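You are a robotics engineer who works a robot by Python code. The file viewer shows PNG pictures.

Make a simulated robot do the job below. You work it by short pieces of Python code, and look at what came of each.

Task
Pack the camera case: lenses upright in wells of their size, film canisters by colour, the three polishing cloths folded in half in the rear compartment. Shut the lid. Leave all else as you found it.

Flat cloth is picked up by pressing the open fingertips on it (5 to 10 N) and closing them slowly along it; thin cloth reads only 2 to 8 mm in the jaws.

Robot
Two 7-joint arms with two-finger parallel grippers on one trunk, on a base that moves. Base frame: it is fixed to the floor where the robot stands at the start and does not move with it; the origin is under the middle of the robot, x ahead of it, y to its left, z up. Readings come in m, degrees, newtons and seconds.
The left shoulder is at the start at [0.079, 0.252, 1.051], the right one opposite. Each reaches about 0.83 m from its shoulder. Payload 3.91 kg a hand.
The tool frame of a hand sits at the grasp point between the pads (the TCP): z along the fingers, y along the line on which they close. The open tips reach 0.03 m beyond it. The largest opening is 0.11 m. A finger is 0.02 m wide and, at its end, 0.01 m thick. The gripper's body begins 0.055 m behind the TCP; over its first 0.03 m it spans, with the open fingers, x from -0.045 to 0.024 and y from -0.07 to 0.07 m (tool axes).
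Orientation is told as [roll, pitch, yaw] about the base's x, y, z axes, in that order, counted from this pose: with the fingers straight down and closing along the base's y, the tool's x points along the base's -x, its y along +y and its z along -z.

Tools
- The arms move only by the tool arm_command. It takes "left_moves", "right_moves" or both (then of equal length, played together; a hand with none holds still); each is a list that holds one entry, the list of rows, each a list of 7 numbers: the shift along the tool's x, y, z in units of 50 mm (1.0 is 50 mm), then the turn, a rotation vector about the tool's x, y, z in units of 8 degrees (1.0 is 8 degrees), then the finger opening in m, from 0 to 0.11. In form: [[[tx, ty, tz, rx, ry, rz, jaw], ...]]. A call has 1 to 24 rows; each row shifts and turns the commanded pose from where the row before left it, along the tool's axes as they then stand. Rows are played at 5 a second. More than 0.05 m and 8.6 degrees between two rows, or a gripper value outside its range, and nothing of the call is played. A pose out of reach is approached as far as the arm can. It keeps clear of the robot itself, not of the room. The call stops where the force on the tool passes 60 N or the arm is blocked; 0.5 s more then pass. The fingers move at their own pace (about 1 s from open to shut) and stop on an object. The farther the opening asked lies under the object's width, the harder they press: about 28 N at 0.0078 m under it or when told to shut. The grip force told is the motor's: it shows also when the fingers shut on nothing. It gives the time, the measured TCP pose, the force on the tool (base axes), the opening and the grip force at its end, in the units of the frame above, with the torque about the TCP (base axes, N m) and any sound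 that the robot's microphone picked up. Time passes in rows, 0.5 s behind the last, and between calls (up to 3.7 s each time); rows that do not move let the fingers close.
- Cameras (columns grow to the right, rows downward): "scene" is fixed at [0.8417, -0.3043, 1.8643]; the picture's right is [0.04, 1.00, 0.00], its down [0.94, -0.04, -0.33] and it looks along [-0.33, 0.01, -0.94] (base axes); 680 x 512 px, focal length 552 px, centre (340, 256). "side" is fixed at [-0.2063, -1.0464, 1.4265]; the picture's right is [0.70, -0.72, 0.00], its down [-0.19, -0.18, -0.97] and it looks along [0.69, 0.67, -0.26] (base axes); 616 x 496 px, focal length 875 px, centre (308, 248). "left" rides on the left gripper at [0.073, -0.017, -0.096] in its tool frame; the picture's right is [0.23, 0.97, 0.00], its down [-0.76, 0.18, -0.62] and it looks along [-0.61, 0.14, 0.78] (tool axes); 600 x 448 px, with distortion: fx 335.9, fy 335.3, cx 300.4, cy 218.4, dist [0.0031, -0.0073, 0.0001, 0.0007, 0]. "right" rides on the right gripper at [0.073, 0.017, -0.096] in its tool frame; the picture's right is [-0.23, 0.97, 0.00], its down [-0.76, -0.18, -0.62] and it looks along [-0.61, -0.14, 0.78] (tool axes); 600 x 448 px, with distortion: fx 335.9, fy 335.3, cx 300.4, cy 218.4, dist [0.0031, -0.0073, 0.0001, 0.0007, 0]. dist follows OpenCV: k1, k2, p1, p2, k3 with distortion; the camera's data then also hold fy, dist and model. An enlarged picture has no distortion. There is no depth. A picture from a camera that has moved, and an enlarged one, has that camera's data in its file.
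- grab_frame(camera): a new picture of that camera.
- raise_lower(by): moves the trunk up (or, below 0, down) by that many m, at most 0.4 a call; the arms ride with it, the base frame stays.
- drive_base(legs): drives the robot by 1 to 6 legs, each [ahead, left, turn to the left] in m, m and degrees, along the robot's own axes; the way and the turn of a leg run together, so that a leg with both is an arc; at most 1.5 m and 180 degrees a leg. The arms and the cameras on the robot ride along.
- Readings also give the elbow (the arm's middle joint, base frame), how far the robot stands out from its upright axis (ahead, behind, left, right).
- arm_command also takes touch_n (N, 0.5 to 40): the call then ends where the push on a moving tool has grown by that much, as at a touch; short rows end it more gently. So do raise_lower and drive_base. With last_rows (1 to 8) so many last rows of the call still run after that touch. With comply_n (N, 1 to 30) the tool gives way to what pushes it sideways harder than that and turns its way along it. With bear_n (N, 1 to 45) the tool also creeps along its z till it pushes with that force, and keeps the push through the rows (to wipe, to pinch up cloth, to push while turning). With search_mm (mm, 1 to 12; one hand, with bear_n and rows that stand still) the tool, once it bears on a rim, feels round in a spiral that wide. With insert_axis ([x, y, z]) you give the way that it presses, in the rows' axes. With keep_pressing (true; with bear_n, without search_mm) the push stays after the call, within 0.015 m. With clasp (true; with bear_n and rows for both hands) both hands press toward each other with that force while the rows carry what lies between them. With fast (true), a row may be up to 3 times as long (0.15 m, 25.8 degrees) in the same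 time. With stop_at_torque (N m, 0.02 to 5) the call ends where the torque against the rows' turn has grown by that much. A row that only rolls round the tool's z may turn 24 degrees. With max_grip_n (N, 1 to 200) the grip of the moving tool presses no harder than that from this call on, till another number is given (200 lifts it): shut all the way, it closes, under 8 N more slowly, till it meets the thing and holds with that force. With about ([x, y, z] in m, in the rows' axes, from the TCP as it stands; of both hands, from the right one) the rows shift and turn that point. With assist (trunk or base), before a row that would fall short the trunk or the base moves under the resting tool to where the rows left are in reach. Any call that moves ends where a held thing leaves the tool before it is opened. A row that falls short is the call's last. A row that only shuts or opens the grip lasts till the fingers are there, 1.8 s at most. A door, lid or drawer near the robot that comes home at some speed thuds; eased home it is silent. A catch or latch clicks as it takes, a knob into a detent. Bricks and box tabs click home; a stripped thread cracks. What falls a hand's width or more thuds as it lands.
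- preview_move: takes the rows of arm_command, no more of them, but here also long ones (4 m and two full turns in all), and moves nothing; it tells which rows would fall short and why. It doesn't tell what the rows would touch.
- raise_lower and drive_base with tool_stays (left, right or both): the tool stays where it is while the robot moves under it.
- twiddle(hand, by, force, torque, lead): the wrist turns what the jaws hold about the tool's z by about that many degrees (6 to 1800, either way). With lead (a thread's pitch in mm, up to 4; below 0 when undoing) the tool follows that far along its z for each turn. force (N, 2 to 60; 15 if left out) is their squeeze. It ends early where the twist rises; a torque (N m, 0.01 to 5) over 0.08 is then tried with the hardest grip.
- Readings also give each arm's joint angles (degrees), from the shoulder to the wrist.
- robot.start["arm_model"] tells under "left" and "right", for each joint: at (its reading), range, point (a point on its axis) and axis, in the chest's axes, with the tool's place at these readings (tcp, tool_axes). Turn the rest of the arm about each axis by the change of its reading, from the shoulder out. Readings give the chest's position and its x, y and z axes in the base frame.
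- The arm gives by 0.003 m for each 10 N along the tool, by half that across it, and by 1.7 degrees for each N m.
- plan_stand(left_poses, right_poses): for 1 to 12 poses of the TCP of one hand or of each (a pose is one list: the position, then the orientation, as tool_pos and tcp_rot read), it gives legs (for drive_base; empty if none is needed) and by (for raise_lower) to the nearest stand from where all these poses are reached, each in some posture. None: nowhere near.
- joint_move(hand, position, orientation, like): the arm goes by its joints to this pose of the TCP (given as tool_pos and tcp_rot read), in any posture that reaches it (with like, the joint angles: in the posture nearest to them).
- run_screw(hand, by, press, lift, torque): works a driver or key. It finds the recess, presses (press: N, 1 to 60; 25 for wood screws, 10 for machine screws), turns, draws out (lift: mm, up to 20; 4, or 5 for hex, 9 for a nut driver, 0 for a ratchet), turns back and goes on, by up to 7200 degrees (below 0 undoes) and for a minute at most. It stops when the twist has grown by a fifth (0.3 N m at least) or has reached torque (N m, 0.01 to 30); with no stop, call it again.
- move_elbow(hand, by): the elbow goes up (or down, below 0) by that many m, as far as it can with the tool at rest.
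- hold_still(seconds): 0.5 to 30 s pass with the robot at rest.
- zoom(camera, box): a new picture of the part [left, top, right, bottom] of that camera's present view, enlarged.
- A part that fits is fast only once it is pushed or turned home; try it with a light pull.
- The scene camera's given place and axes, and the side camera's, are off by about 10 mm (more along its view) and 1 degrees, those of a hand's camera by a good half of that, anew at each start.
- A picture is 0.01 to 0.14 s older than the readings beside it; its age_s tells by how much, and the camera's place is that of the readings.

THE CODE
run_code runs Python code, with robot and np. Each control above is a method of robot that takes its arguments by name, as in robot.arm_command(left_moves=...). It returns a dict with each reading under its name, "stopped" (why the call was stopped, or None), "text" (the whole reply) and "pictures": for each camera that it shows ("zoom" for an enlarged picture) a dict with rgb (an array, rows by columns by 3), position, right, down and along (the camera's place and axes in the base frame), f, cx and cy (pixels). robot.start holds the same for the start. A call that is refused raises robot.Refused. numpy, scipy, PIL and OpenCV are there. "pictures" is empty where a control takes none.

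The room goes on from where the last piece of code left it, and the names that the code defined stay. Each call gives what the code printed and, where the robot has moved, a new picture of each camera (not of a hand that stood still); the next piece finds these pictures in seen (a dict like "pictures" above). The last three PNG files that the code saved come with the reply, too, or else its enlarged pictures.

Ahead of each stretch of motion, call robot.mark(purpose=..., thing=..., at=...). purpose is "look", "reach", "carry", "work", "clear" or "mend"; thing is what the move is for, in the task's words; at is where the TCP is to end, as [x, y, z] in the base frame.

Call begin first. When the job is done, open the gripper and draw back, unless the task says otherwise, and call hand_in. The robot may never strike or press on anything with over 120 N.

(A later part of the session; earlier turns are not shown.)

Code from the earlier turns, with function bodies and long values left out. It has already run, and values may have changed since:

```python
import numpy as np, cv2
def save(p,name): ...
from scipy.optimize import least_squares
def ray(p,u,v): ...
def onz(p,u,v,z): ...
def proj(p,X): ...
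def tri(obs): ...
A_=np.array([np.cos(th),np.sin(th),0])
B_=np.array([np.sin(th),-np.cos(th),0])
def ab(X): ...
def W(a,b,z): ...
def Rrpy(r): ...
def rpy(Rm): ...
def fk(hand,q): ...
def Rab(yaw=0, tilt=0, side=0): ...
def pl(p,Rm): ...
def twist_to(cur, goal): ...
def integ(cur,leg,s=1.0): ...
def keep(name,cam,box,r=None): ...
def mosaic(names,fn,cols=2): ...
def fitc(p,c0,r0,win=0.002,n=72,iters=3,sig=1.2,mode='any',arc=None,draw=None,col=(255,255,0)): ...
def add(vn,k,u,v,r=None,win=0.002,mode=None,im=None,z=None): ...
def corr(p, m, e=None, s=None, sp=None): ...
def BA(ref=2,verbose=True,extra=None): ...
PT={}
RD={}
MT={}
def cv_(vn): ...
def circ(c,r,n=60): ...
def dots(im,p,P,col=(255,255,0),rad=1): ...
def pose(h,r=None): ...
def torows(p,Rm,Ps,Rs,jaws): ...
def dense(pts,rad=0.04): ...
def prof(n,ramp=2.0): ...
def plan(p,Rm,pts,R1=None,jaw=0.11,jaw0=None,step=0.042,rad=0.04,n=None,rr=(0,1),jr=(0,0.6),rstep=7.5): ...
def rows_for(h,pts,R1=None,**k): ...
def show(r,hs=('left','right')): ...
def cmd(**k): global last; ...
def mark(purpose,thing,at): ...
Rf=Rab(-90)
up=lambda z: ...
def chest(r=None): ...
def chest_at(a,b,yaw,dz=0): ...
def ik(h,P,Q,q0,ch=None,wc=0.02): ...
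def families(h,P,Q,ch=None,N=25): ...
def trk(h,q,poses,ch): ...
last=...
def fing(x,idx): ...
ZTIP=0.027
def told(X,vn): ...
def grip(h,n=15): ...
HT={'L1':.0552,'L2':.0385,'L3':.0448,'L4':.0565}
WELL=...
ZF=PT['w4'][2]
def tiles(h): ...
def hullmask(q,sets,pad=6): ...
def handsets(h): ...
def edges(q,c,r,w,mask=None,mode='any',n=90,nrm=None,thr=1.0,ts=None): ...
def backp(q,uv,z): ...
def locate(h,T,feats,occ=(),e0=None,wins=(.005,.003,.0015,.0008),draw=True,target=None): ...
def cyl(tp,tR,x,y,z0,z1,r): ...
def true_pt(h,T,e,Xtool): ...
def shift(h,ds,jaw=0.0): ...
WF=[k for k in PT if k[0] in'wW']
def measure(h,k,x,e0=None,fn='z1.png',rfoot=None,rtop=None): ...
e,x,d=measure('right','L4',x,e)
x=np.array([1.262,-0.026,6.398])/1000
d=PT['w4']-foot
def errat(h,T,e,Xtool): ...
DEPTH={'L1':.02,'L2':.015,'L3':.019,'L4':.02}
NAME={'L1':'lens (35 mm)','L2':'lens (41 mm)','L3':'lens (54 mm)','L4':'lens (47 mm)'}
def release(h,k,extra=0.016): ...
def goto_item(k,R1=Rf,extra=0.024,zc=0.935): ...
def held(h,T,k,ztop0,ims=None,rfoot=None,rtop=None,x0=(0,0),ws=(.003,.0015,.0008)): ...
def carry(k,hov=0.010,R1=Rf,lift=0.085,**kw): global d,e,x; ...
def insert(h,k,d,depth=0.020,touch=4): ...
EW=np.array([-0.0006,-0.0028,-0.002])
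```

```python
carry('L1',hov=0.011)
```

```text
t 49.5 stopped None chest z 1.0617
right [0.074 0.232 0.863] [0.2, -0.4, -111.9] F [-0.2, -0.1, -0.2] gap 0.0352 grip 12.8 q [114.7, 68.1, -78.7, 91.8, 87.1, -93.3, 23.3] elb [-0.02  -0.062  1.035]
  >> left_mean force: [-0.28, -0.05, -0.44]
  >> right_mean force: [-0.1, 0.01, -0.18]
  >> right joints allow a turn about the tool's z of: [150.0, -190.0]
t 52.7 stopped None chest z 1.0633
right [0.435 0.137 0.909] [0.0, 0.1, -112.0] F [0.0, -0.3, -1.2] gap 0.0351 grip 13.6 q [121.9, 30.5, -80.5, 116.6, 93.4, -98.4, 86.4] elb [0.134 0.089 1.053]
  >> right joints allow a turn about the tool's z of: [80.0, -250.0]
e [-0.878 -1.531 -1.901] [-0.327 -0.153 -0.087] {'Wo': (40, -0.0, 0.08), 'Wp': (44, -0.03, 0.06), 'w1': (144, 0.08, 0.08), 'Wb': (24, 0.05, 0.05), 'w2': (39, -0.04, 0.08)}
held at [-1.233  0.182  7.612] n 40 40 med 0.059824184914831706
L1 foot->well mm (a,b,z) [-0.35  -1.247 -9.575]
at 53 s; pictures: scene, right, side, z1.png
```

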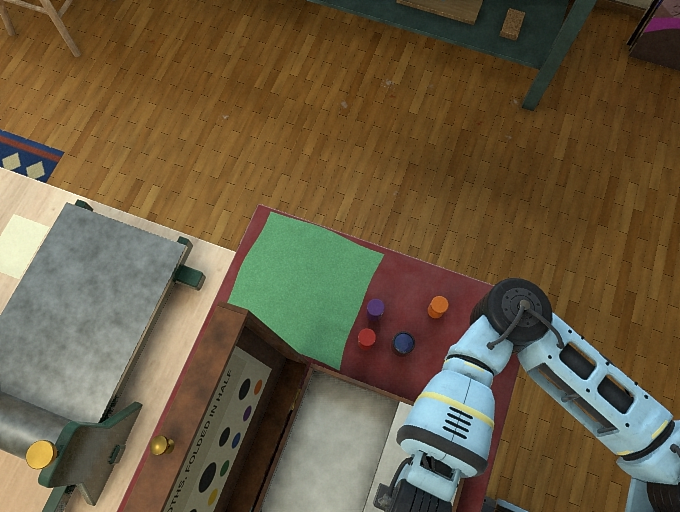

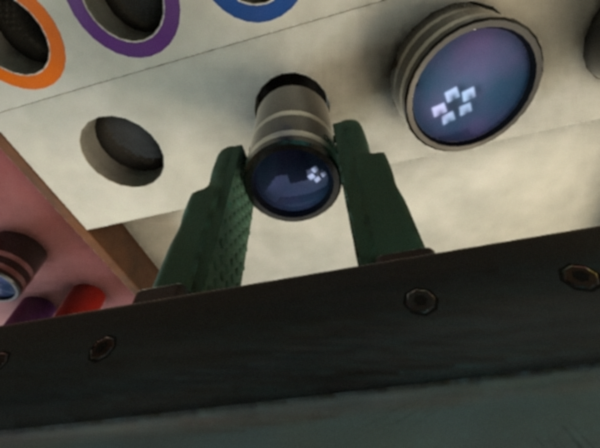

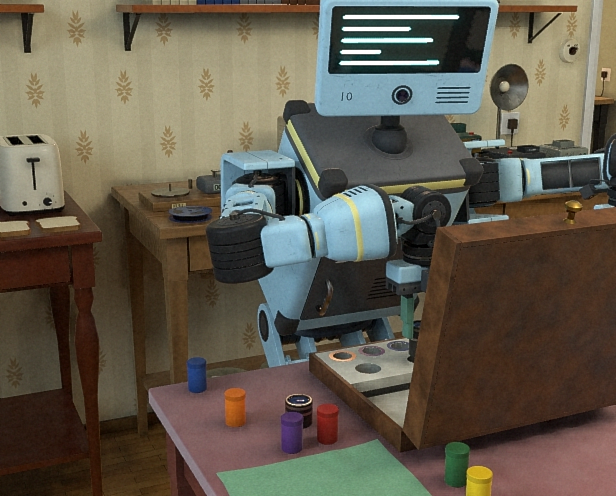

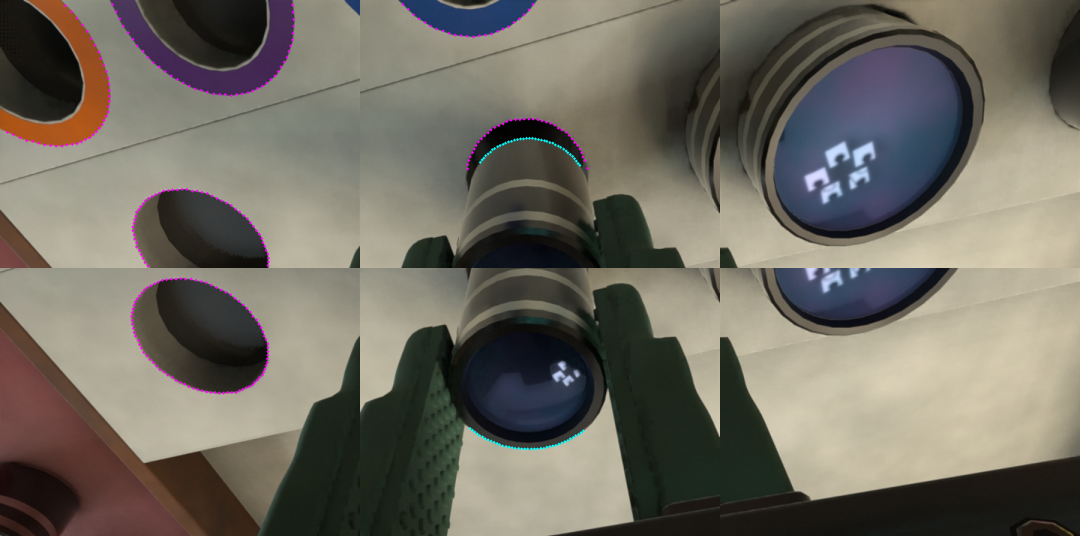

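```python
s=insert('right','L1',d+0.0005*A_)
assert s>0.015
release('right','L1',0.014)
goto_item('L2')
```

```text
t 54.8 stopped stopped in row 6 (right hand): the force on the tool changed by as much as was asked; the commanded pose now lies on the row's line, as far along as the tool got chest z 1.0633
right [0.435 0.136 0.882] [0.0, 0.0, -112.0] F [0.3, -0.2, 0.1] gap 0.0351 grip 13.5 q [119.1, 30.9, -82.3, 117.3, 89.8, -96.6, 86.3] elb [0.133 0.087 1.037]
  >> right joints allow a turn about the tool's z of: [80.0, -250.0]
  >> stopped in row 6 (right hand): the force on the tool changed by as much as was asked; the commanded pose now lies on the row's line, as far along as the tool got
moved [  0.    0.8 -27.4] asked [ 0.606  1.1   -9.575] in by mm 17.824994549584304
t 55.4 stopped None chest z 1.0633
right [0.435 0.136 0.882] [0.0, 0.0, -112.0] F [0.0, -0.2, -0.1] gap 0.0491 grip 0.1 q [119.1, 30.9, -82.3, 117.3, 89.8, -96.6, 86.3] elb [0.133 0.087 1.037]
  >> left_mean force: [-0.27, 0.01, 0.02]
  >> right_mean force: [0.01, -0.12, -0.06]
  >> right joints allow a turn about the tool's z of: [80.0, -250.0]
t 58.0 stopped None chest z 1.0623
right [0.181 0.211 0.852] [-0.2, 0.3, -111.9] F [0.3, 0.0, -0.2] gap 0.0651 grip 0.0 q [113.6, 62.5, -79.9, 105.4, 86.4, -93.3, 42.6] elb [-0.004 -0.034  1.028]
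  >> right joints allow a turn about the tool's z of: [130.0, -210.0]
at 58 s; pictures: scene, right, side, z1.png
```

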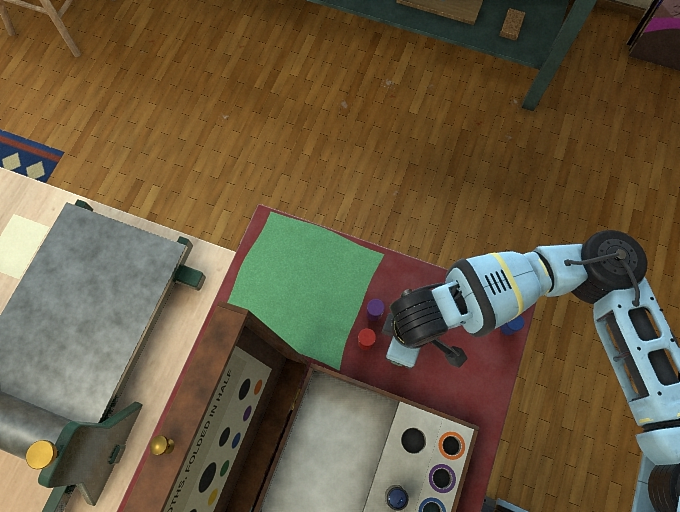

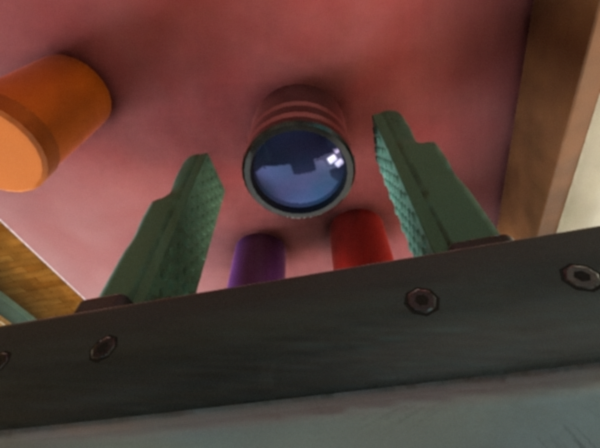

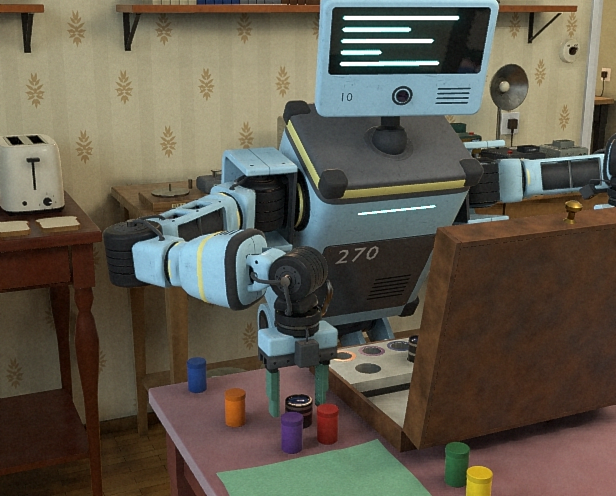

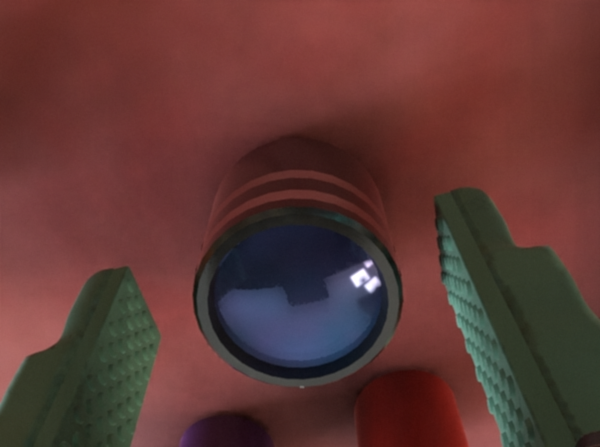

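```python
carry('L2',hov=0.011,lift=0.075)
```

```text
t 59.8 stopped None chest z 1.0623
right [0.181 0.211 0.852] [-0.1, 0.2, -111.9] F [0.0, -0.1, -0.4] gap 0.0411 grip 14.0 q [113.6, 62.5, -79.8, 105.5, 86.5, -93.3, 42.6] elb [-0.004 -0.034  1.028]
  >> left_mean force: [-0.24, 0.43, -0.17]
  >> right_mean force: [0.0, 0.05, -0.17]
  >> right joints allow a turn about the tool's z of: [130.0, -210.0]
t 61.8 stopped None chest z 1.0655
right [0.339 0.137 0.897] [0.1, -0.1, -111.9] F [0.2, -0.2, -1.0] gap 0.0411 grip 14.1 q [118.3, 47.5, -78.7, 123.2, 91.9, -98.3, 75.7] elb [0.051 0.033 1.042]
  >> right joints allow a turn about the tool's z of: [90.0, -240.0]
e [-0.16  -1.875 -1.591] [-0.105 -0.038 -0.271] {'Wo': (41, 0.04, 0.04), 'w1': (36, 0.06, 0.07)}
held at [-0.078  0.284 11.637] n 40 40 med 0.06176190663840092
L2 foot->well mm (a,b,z) [ -0.881   0.903 -10.651]
at 62 s; pictures: scene, right, side, z1.png
```

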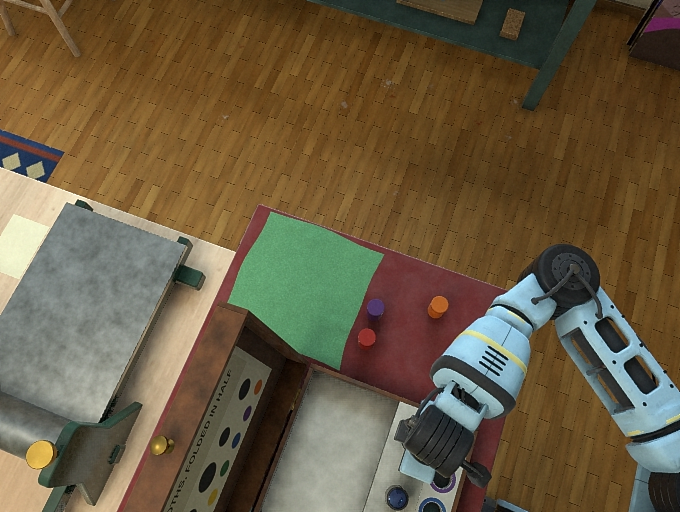

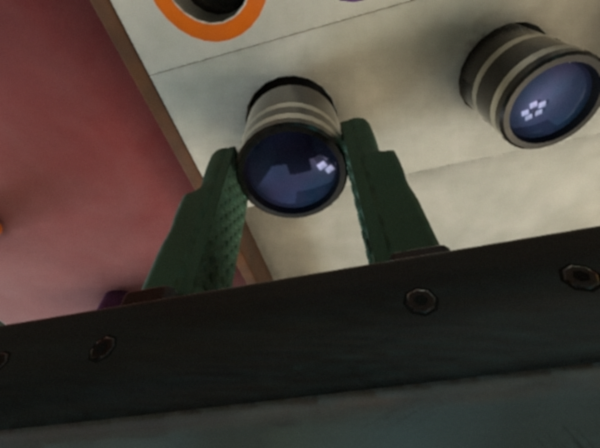

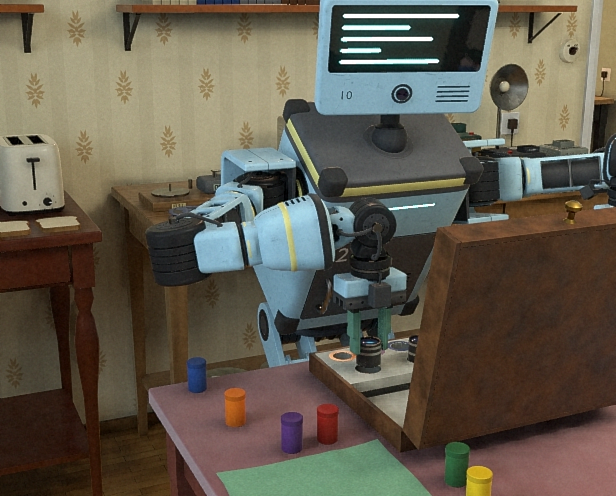

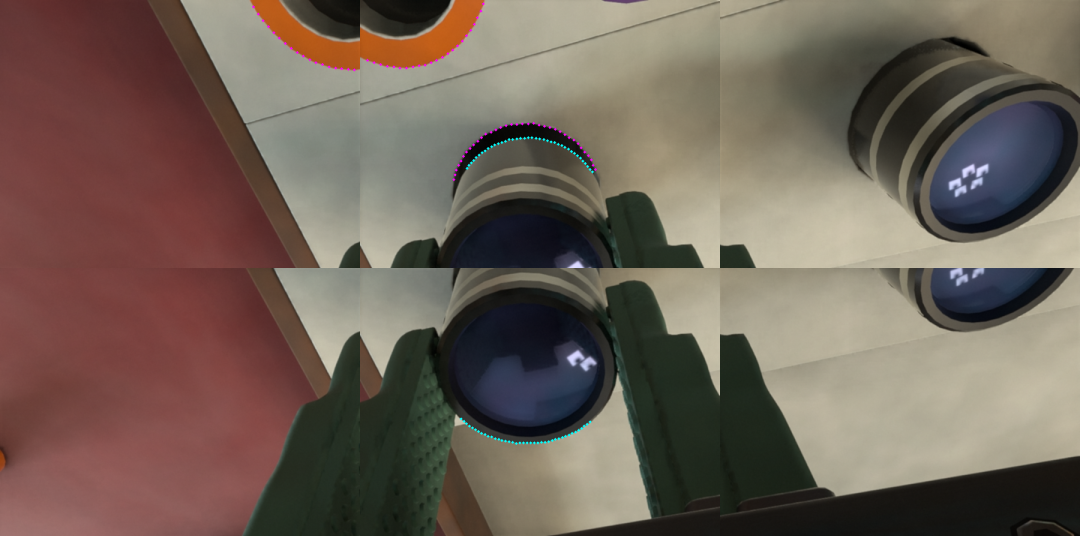

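```python
s=insert('right','L2',d+0.0003*A_)
assert s>0.015
release('right','L2',0.014)
goto_item('red',extra=0.015)
```

```text
t 63.3 stopped stopped in row 4 (right hand): the force on the tool changed by as much as was asked; the commanded pose now lies on the row's line, as far along as the tool got chest z 1.0655
right [0.338 0.139 0.886] [0.1, -0.1, -111.9] F [0.2, 0.0, -1.1] gap 0.0411 grip 13.3 q [116.9, 47.8, -79.2, 123.1, 90.2, -97.4, 75.1] elb [0.051 0.032 1.035]
  >> right joints allow a turn about the tool's z of: [90.0, -240.0]
  >> stopped in row 4 (right hand): the force on the tool changed by as much as was asked; the commanded pose now lies on the row's line, as far along as the tool got
moved [ -1.6  -1.  -11.5] asked [ -0.876  -0.619 -10.651] in by mm 0.848792344548599
Traceback (most recent call last):
  File "code38", line 3, in <module>
    assert s>0.015
           ^^^^^^^
AssertionError
at 63 s; pictures: scene, right, side, z1.png
```

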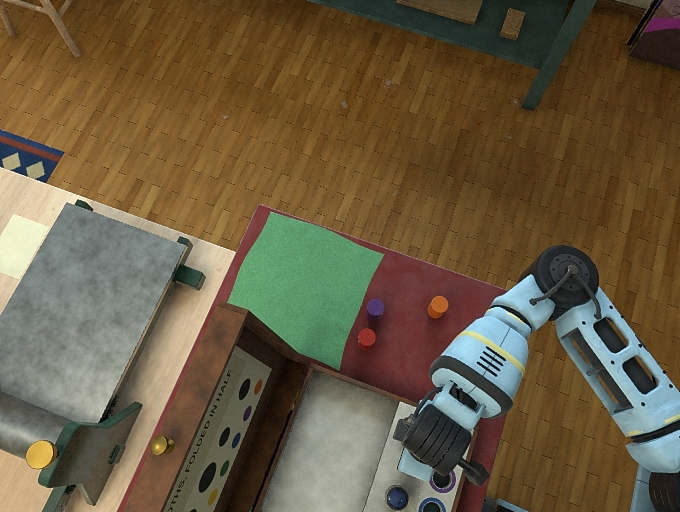

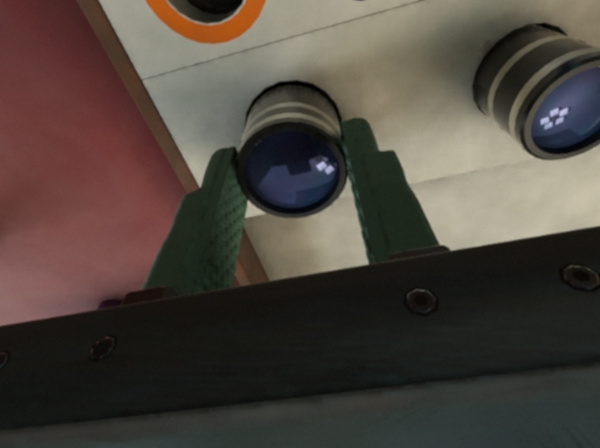

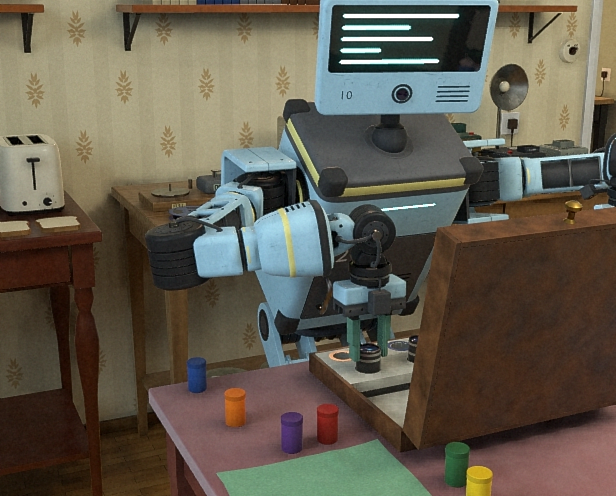

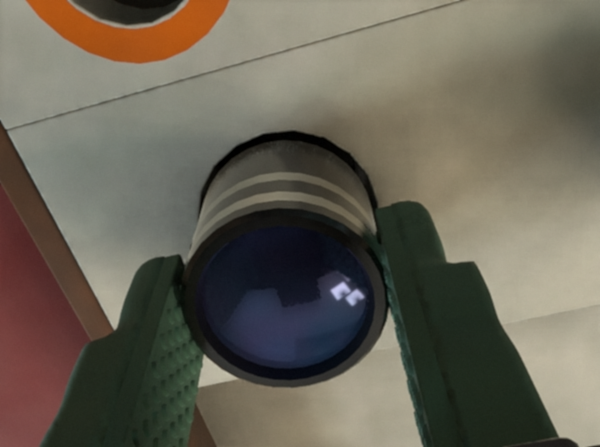

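```python
x_prev=x.copy()
e,x,d=measure('right','L2',x,e)
T=tiles('right'); q=corr(T[1],MT['right'],e)
tp,tR=pose('right'); ca=np.arctan2(*(q['position']-PT['w1'])[[1,0]])
u=edges(q,PT['w1'],RD['w1'],.001,mode='up',ts=ca+np.radians(np.linspace(-70,70,40))); E1=backp(q,u,ZF)
foot=true_pt('right',T,e,[x[0],x[1],x[2]+HT['L2']]); foot[2]=ZF
u2=edges(q,foot,RD['L2'],.001,mode='down',thr=.4,ts=ca+np.radians(np.linspace(-70,70,40))); E2=backp(q,u2,ZF)
for E,r_ in((E1,RD['w1']),(E2,RD['L2'])):
    c=least_squares(lambda c:(np.linalg.norm(E[:,:2]-c,axis=1)-r_)/.0002,PT['w1'][:2],loss='cauchy',x_scale=.001).x
    print(ab([c[0],c[1],0])*1000,r_*2000,len(E))
```

```text
e [-0.239 -1.788 -1.364] [-0.114 -0.039 -0.306] {'Wo': (40, 0.04, 0.04), 'w1': (37, 0.07, 0.08)}
held at [-0.237  0.09  11.853] n 40 40 med 0.05697505861182122
L2 foot->well mm (a,b,z) [ 0.557 -0.741  0.831]
[338.961 139.888   0.   ] 43.45278462928148 40
[338.494 140.414   0.   ] 40.8 40
at 63 s; pictures: z1.png
```

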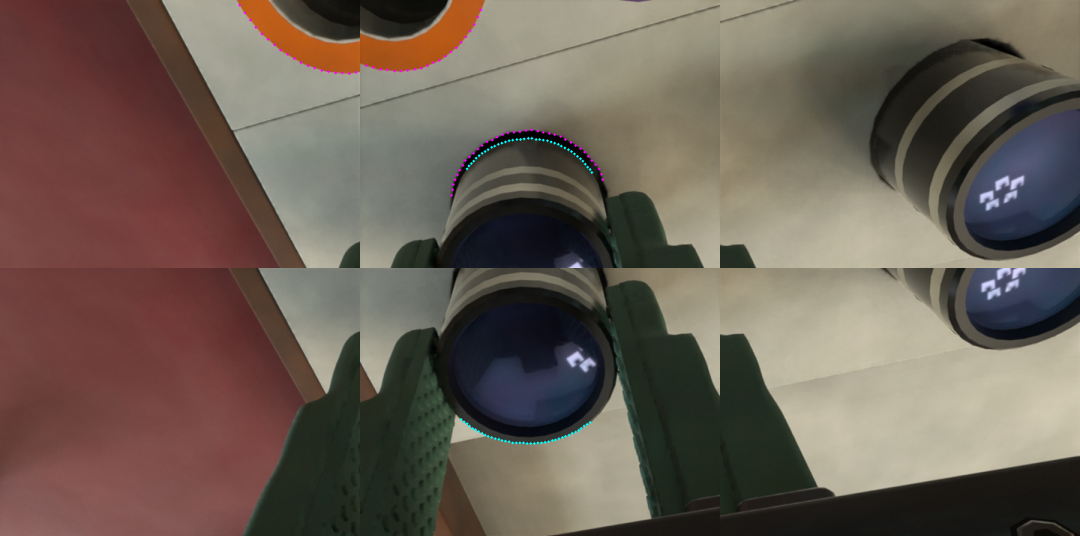

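```python
p0=pose('right')[0]; dd=0.0008*A_-0.0009*B_
mark('mend','lens (41 mm) into its well',p0+dd-up(.017))
cmd(right_moves=shift('right',[dd+up(0.0003)]+[[0,0,-0.005]]*4),touch_n=4)
mv=pose('right')[0]-p0; print(mv@A_*1000,mv@B_*1000,mv[2]*1000)
save(keep('tmp','right',[140,10,460,250]),'z1.png')
```

```text
t 65.0 stopped stopped in row 5 (right hand): the force on the tool changed by as much as was asked; the commanded pose now lies on the row's line, as far along as the tool got chest z 1.0655
right [0.339 0.137 0.87 ] [0.1, -0.1, -111.9] F [0.3, 0.0, -0.7] gap 0.0411 grip 14.0 q [115.1, 47.8, -80.1, 123.5, 88.0, -96.2, 75.3] elb [0.051 0.031 1.027]
  >> right joints allow a turn about the tool's z of: [90.0, -240.0]
  >> stopped in row 5 (right hand): the force on the tool changed by as much as was asked; the commanded pose now lies on the row's line, as far along as the tool got
1.2034724851422776 -1.0255018174072834 -15.50000000000007
at 65 s; pictures: scene, right, side, z1.png
```

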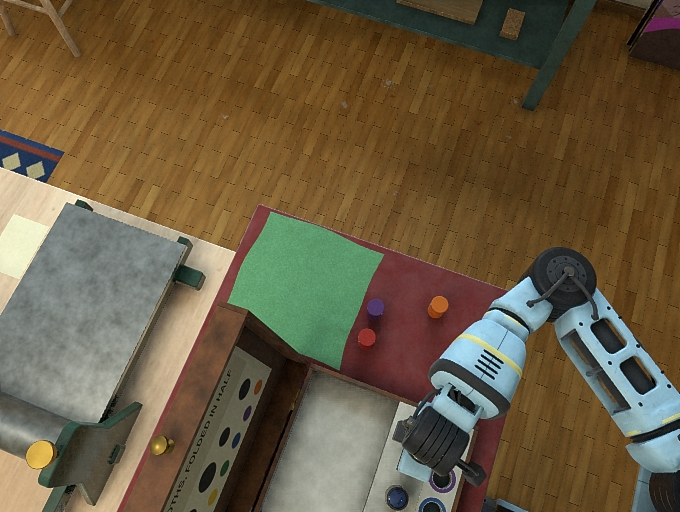

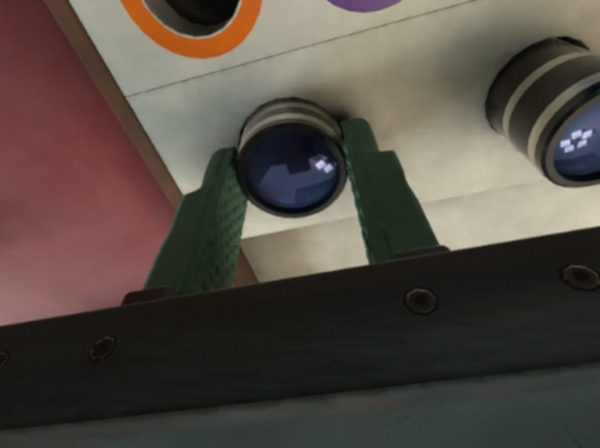

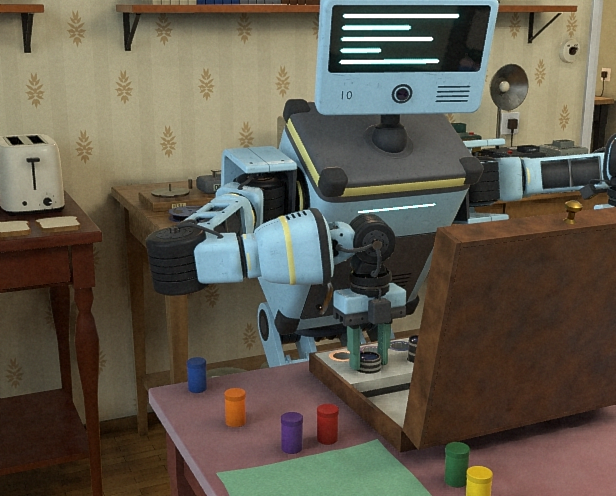

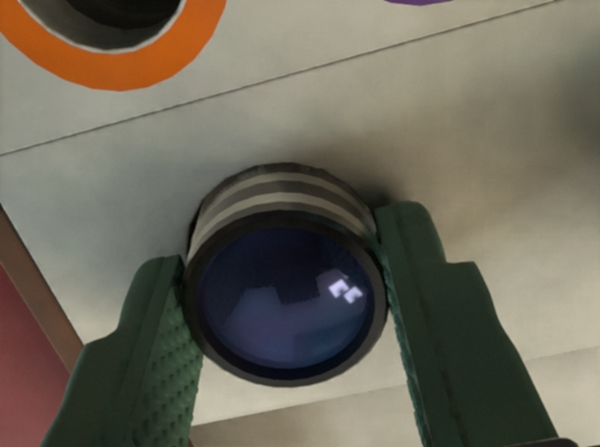

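```python
release('right','L2',0.014)
goto_item('red',extra=0.015)
```

```text
t 65.5 stopped None chest z 1.0655
right [0.339 0.138 0.87 ] [0.1, -0.1, -111.9] F [0.0, -0.2, -0.3] gap 0.0551 grip 0.1 q [115.1, 47.8, -80.0, 123.5, 88.0, -96.3, 75.3] elb [0.051 0.031 1.027]
  >> left_mean force: [-0.28, 0.18, -0.21]
  >> right_mean force: [0.04, -0.05, -0.39]
  >> right joints allow a turn about the tool's z of: [90.0, -240.0]
t 68.0 stopped None chest z 1.0653
right [0.198 0.277 0.86 ] [-0.1, 0.2, -112.3] F [-0.1, -0.2, -0.1] gap 0.0473 grip 0.2 q [114.9, 51.4, -79.4, 89.3, 85.1, -94.6, 37.7] elb [0.036 0.015 1.029]
  >> right joints allow a turn about the tool's z of: [130.0, -210.0]
at 68 s; pictures: scene, right, side, z1.png
```

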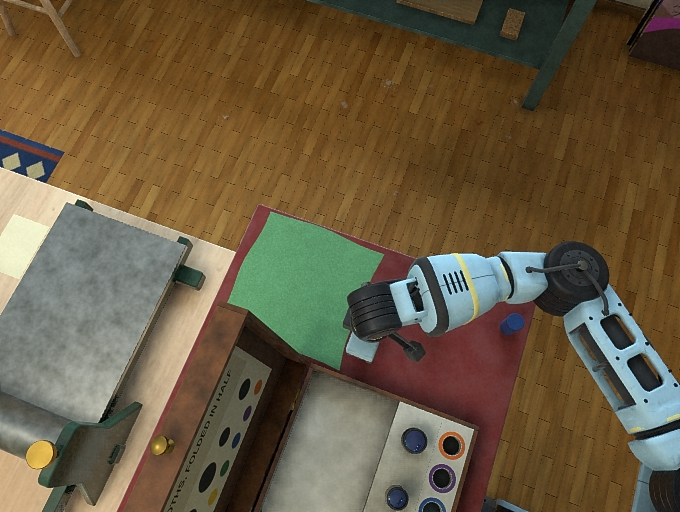

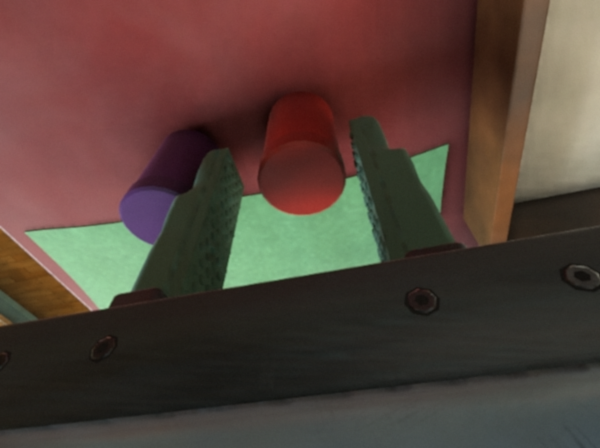

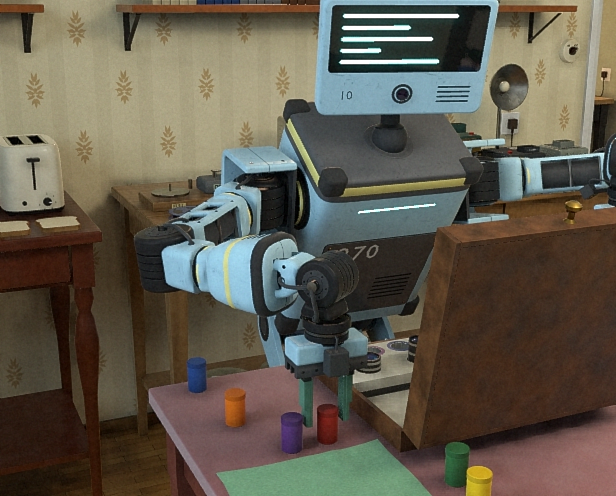

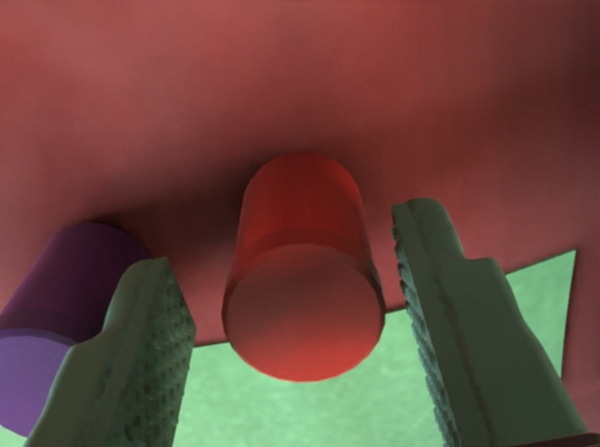

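```python
carry('red',hov=0.011,lift=0.095,rfoot=0.015,rtop=0.0158)
```

```text
t 69.1 stopped None chest z 1.0654
right [0.198 0.277 0.86 ] [-0.1, 0.2, -112.3] F [-0.1, -0.1, -0.4] gap 0.0316 grip 13.7 q [114.9, 51.4, -79.4, 89.4, 85.1, -94.6, 37.7] elb [0.036 0.015 1.029]
  >> left_mean force: [-0.15, 0.14, -0.32]
  >> right_mean force: [0.03, -0.13, -0.15]
  >> right joints allow a turn about the tool's z of: [130.0, -210.0]
t 72.8 stopped None chest z 1.0656
right [0.607 0.069 0.905] [-0.2, -0.1, -111.8] F [0.2, -0.1, -0.2] gap 0.0316 grip 13.1 q [126.0, 0.7, -85.9, 105.0, 94.2, -93.4, 104.6] elb [0.304 0.118 1.076]
  >> right joints allow a turn about the tool's z of: [70.0, -270.0]
e [ 0.263 -0.788 -3.516] [-0.959  0.104 -0.048] {'Wb': (55, 0.02, 0.18), 'Wg': (133, -0.45, 0.45), 'Wy': (106, 0.03, 0.06), 'Wr': (60, -0.03, 0.09)}
held at [-0.932  0.578  6.94 ] n 33 40 med 0.11901587123209696
red foot->well mm (a,b,z) [-1.689 -0.394 -9.328]
at 73 s; pictures: scene, right, side, z1.png
```

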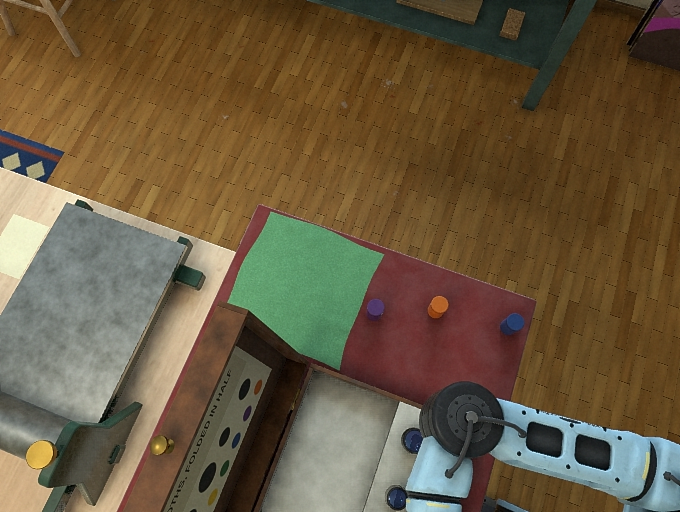

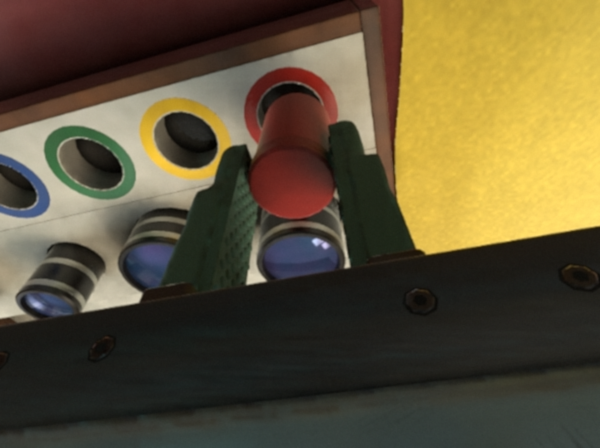

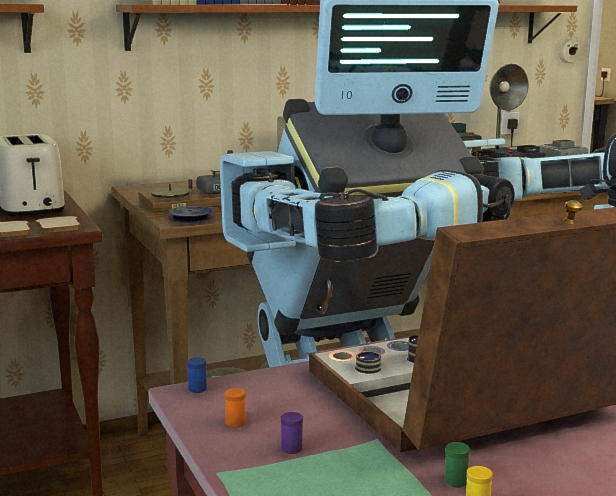

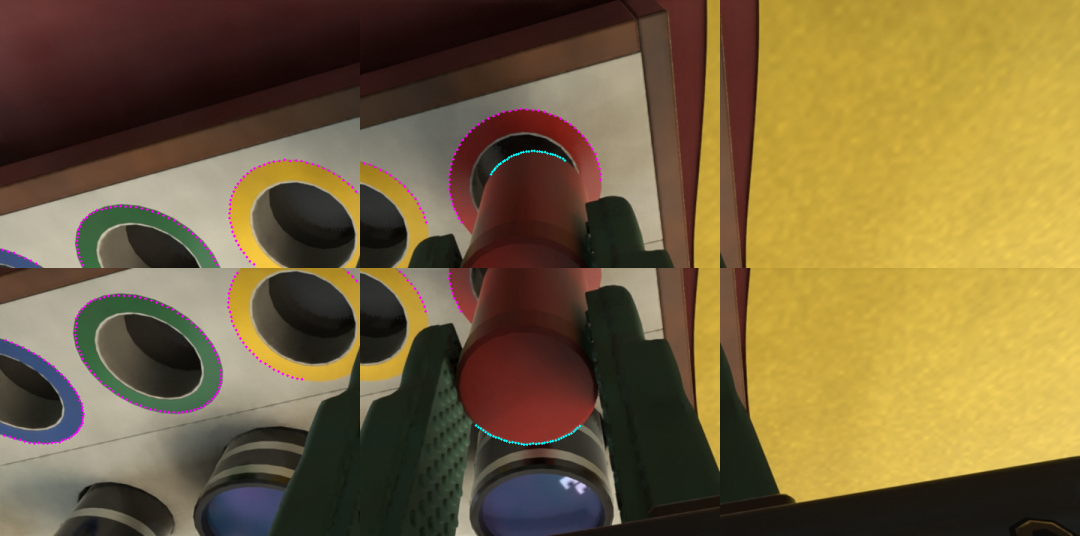

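```python
_edges=edges
def edges(q,c,r,w,mask=None,mode='any',**k):
    if mode=='desat' and abs(r-0.0234)<0.0005: mode='any'
    return _edges(q,c,r,w,mask,mode,**k)
def footfit(h,T,k,x,rf,ims=None):
    tp,tR=pose(h); q=corr(T[1],MT[h]); A=dict(q); A.update(position=tR.T@(q['position']-tp),right=tR.T@q['right'],down=tR.T@q['down'],along=tR.T@q['along'])
    ca=np.arctan2(*A['position'][[1,0]]); c=np.array([x[0],x[1],x[2]+HT[k]])
    for w in(.0015,.0008):
        u=_edges(A,c,rf,w,ts=ca+np.radians(np.linspace(-65,65,50)),mode='desat',thr=.3); E=backp(A,u,c[2])
        c[:2]=least_squares(lambda y:(np.linalg.norm(E[:,:2]-y,axis=1)-rf)/.0002,c[:2],loss='cauchy',x_scale=.001).x
    rr=least_squares(lambda y:(np.linalg.norm(E[:,:2]-y[:2],axis=1)-y[2])/.0002,[c[0],c[1],rf],loss='cauchy',x_scale=.001).x
    print('foot',c*1000,len(u),'free',rr*1000)
    if ims is not None:
        for v in u: cv2.circle(ims[1],(int(v[0]),int(v[1])),1,(255,255,0),-1)
    return c
def measureC(h,k,x,e0=None):
    tp,tR=pose(h); T=tiles(h)
    e,ims=locate(h,T,[w for w in WF if w[0]=='W'],occ=[cyl(tp,tR,x[0],x[1],x[2],x[2]+HT[k],RD[k])],e0=e0,wins=(.005,.003,.0015,.0008) if e0 is None else (.002,.0012,.0008))
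    x=held(h,T,k,x[2],None,0.015,0.0158,x[:2]); c=footfit(h,T,k,x,0.015,ims)
    foot=true_pt(h,T,e,c); d=PT[WELL[k]]-foot; print(k,'foot->well mm (a,b,z)',np.array([d@A_,d@B_,d[2]])*1000)
    mosaic([ims[0],ims[1]],'z1.png',2)
    return e,x,d
e,x,d=measureC('right','red',x)
```

```text
e [-0.959 -3.043 -2.455] [-0.124 -0.276  0.025] {'Wb': (55, 0.04, 0.08), 'Wg': (134, -0.01, 0.05), 'Wy': (106, -0.0, 0.04), 'Wr': (62, -0.04, 0.04)}
held at [-0.928  0.581  6.945] n 35 40 med 0.12430383837004273
foot [-1.011  1.795 57.945] 48 free [-1.308  1.74  15.259]
red foot->well mm (a,b,z) [-2.811 -0.619 -9.292]
at 73 s; pictures: z1.png
```

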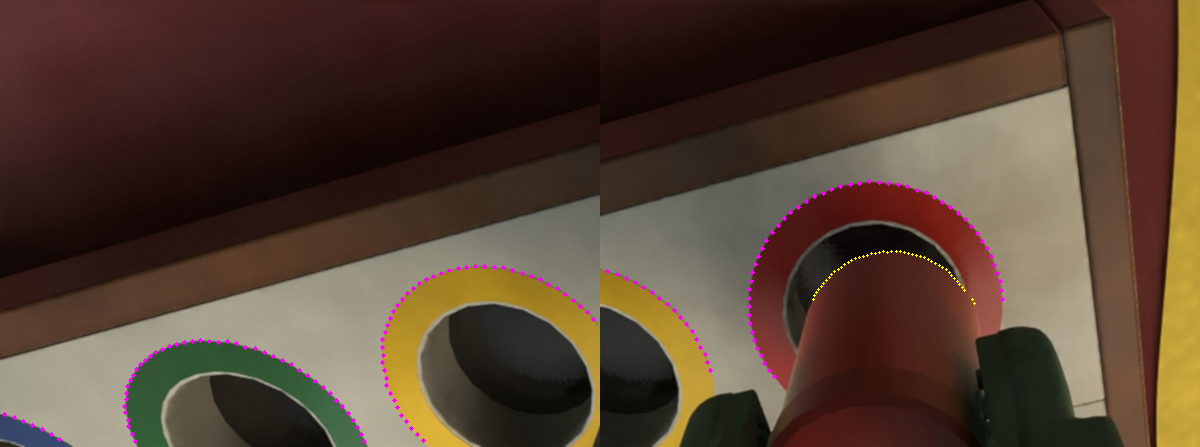

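```python
def seat(h,k,meas_fn,gap=0.003):
    global e,x,d
    p0=pose(h)[0]; mark('carry',NAME[k]+' into its well',p0+d-up(.018))
    dz=d[2]+gap
    cmd(**{h+'_moves':shift(h,[[d[0],d[1],dz*.5],[0,0,dz*.5]])})
    dn=d-(pose(h)[0]-p0); print('residual by arm',np.array([dn@A_,dn@B_,dn[2]])*1000)
    e,x,d2=meas_fn(h,k,x,e)
    if np.linalg.norm(d2-dn)>0.0012: print('MISMATCH'); d=d2; return 0
    d=(d2+dn)/2; p0=pose(h)[0]
    cmd(**{h+'_moves':shift(h,[[d[0],d[1],d[2]*.4]]+[[0,0,(d[2]*.6-0.020)/4]]*4)},touch_n=4)
    mv=pose(h)[0]-p0; print('moved',mv*1000,'asked',d*1000,'in by mm',(d[2]-mv[2])*1000)
    save(keep('tmp',h,[140,10,460,250]),'z2.png'); return d[2]-mv[2]
s=seat('right','red',measureC)
```

```text
t 73.5 stopped None chest z 1.0656
right [0.604 0.069 0.898] [-0.2, 0.0, -111.8] F [0.3, -0.1, -0.3] gap 0.0316 grip 14.1 q [125.3, 1.2, -86.5, 105.8, 93.6, -93.0, 104.7] elb [0.301 0.119 1.072]
  >> right joints allow a turn about the tool's z of: [70.0, -270.0]
residual by arm [ 0.162 -0.202 -2.792]
e [-1.061 -2.998 -2.365] [-0.118 -0.263  0.034] {'Wg': (130, -0.0, 0.04), 'Wy': (101, 0.0, 0.04), 'Wr': (56, -0.04, 0.04), 'Wb': (47, 0.04, 0.04)}
held at [-1.301  0.315  7.239] n 33 40 med 0.11134827383585746
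foot [-1.296  1.65  58.239] 50 free [-1.96   1.52  15.583]
red foot->well mm (a,b,z) [ 0.446 -0.387 -2.592]
t 75.3 stopped stopped in row 5 (right hand): the force on the tool changed by as much as was asked; the commanded pose now lies on the row's line, as far along as the tool got chest z 1.0656
right [0.604 0.069 0.878] [-0.2, 0.0, -111.8] F [0.3, -0.4, 0.1] gap 0.0315 grip 13.6 q [123.5, 1.2, -88.3, 106.0, 91.2, -91.7, 104.9] elb [0.301 0.119 1.06 ]
  >> right joints allow a turn about the tool's z of: [70.0, -270.0]
  >> stopped in row 5 (right hand): the force on the tool changed by as much as was asked; the commanded pose now lies on the row's line, as far along as the tool got
moved [  0.3   0.2 -19.8] asked [ 0.392  0.159 -2.692] in by mm 17.1077806259185
at 75 s; pictures: scene, right, side, z1.png, z2.png
```

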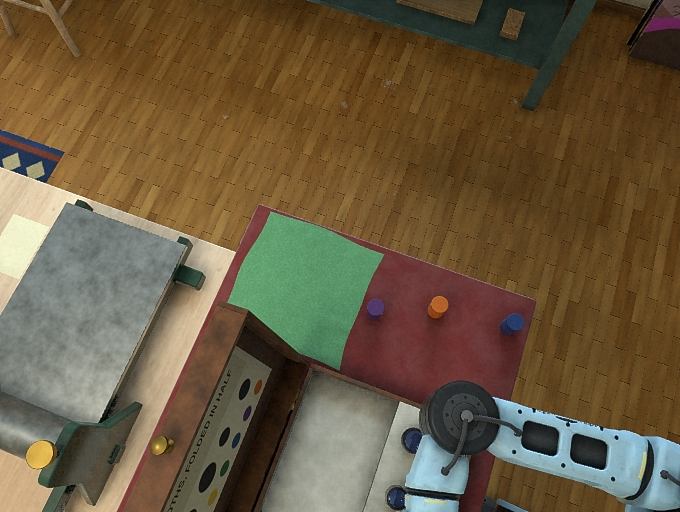

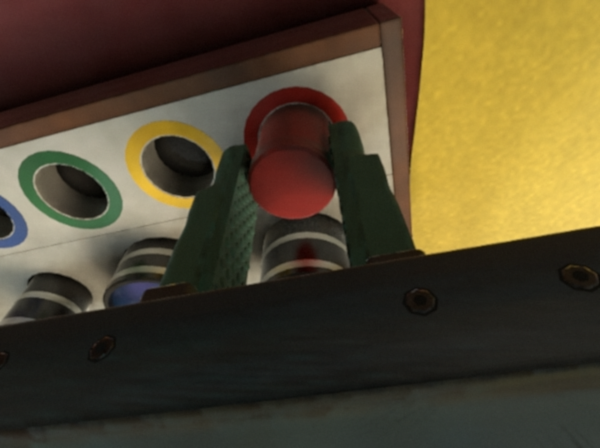

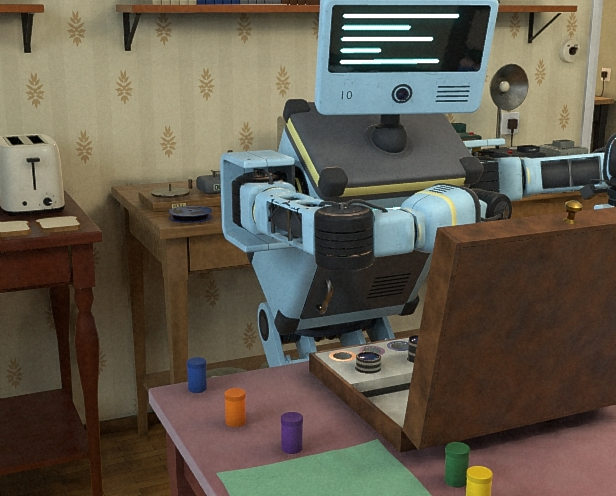

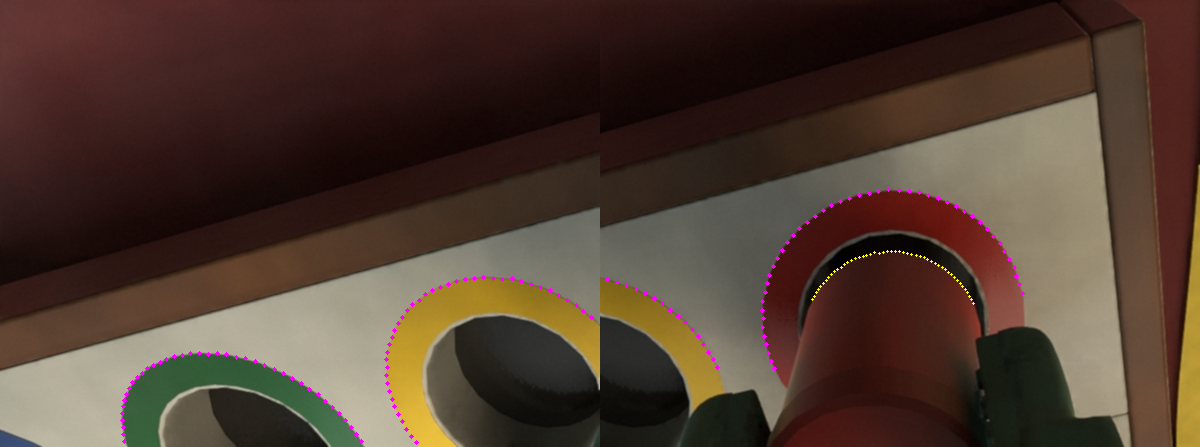

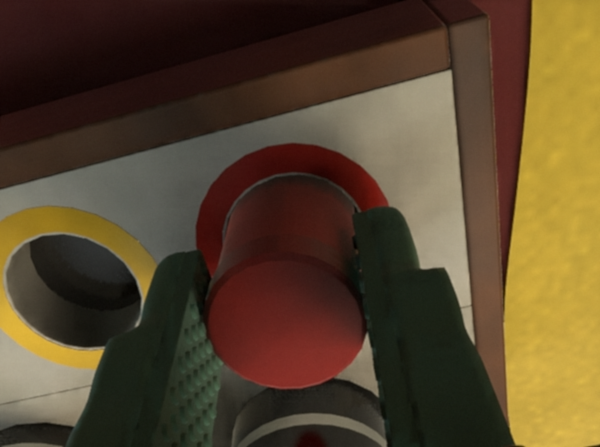

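```python
for k in('blue','orange','purple'): PT[k]=PT[k]+0.0015*A_
release('right','red',0.012)
goto_item('blue',extra=0.02,zc=0.94)
```

```text
t 76.0 stopped None chest z 1.0656
right [0.604 0.069 0.878] [-0.2, 0.0, -111.8] F [0.3, -0.2, 0.0] gap 0.0436 grip 0.0 q [123.4, 1.2, -88.3, 106.1, 91.2, -91.7, 104.9] elb [0.301 0.119 1.06 ]
  >> left_mean force: [0.12, 0.21, -0.13]
  >> right_mean force: [0.11, -0.17, -0.11]
  >> right joints allow a turn about the tool's z of: [70.0, -270.0]
t 79.9 stopped None chest z 1.0639
right [0.076 0.029 0.858] [0.1, -0.2, -112.3] F [0.0, 0.0, 0.1] gap 0.0525 grip 0.1 q [111.2, 101.8, -81.1, 132.1, 90.1, -86.4, 31.0] elb [-0.055 -0.25   1.066]
  >> right joints allow a turn about the tool's z of: [140.0, -200.0]
at 80 s; pictures: scene, right, side, z1.png
```

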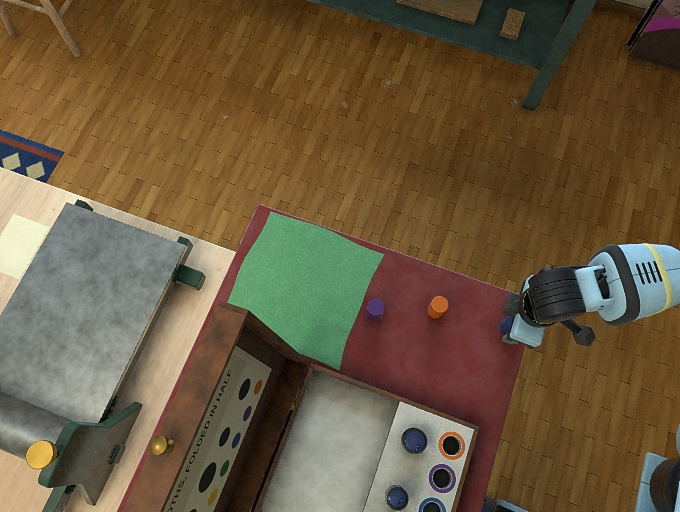

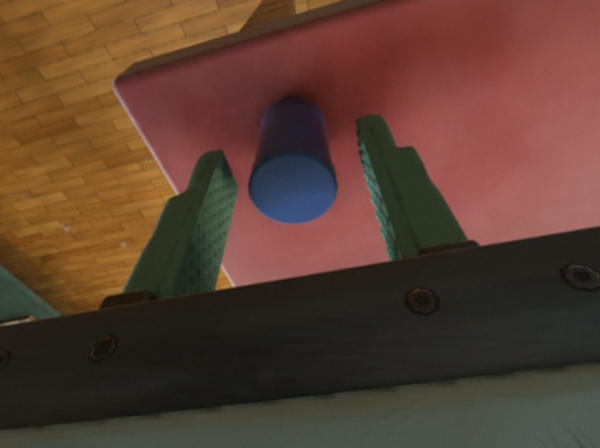

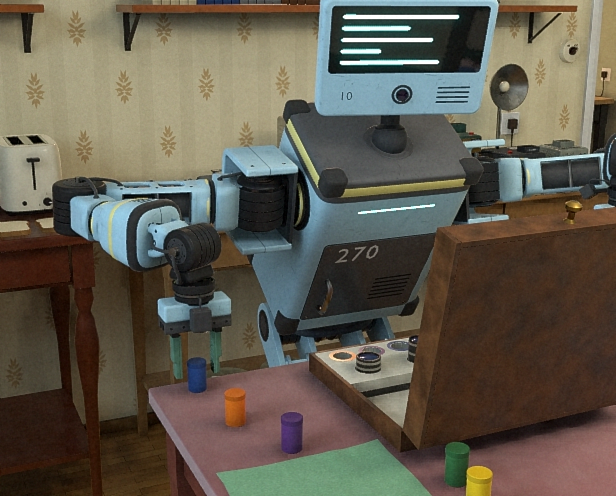

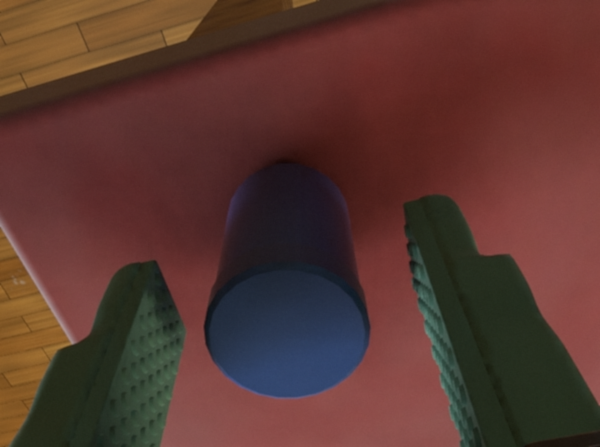

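```python
def carryC(k,hov=0.011,lift=0.08,dx=0.0):
    global e,x,d
    mark('reach',NAME[k],pose('right')[0]); grip('right'); g=last['right_finger_gap']
    assert abs(g-2*RD[k])<0.004,g
    p0,tR=pose('right'); x=held('right',tiles('right'),k,0.0068,None,0.015,0.0158)
    print('x',x); xx=np.clip(x,-0.004,0.004)
    H=PT[WELL[k]]-EW+up(hov+HT[k]+0.007)-tR@np.array([xx[0],0,0])
    mark('carry',NAME[k]+' to its well',H)
    b=H.copy(); b[2]=max(p0[2]+lift,H[2]+0.03)
    cmd(right_moves=rows_for('right',[p0+up(lift),b,H],Rf,jaw=0.0,rad=[0.03,0.025],rr=(0.1,0.85)))
    e,x,d=measureC('right',k,np.array([xx[0],0,0.007]))
carryC('blue')
```

```text
t 81.3 stopped None chest z 1.0639
right [0.076 0.029 0.858] [0.1, -0.2, -112.3] F [0.3, -0.2, 0.0] gap 0.0313 grip 13.4 q [111.2, 101.8, -81.0, 132.2, 90.1, -86.4, 31.0] elb [-0.055 -0.25   1.066]
  >> left_mean force: [-0.22, 0.09, -0.32]
  >> right_mean force: [0.0, -0.06, 0.02]
  >> right joints allow a turn about the tool's z of: [140.0, -200.0]
held at [-2.307 -0.067  6.052] n 31 40 med 0.060605161105644484
x [-0.002 -0.     0.006]
t 84.4 stopped None chest z 1.0668
right [0.436 0.069 0.906] [0.3, 0.2, -111.8] F [-0.2, -0.2, -0.5] gap 0.0313 grip 13.1 q [121.2, 31.2, -80.4, 129.6, 94.9, -97.3, 98.5] elb [0.13  0.086 1.054]
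  >> right joints allow a turn about the tool's z of: [70.0, -270.0]
e [-0.58  -2.949 -1.906] [ 0.037 -0.367 -0.039] {'Wo': (131, 0.04, 0.07), 'Wp': (106, 0.0, 0.04), 'Wb': (62, -0.04, 0.08), 'Wg': (116, -0.0, 0.04), 'Wy': (90, 0.01, 0.04)}
held at [-1.851  0.056  4.935] n 40 40 med 0.06125920515164668
foot [-1.813 -0.047 55.935] 50 free [-2.697 -0.245 15.777]
blue foot->well mm (a,b,z) [ -1.454   1.477 -13.337]
at 84 s; pictures: scene, right, side, z1.png
```

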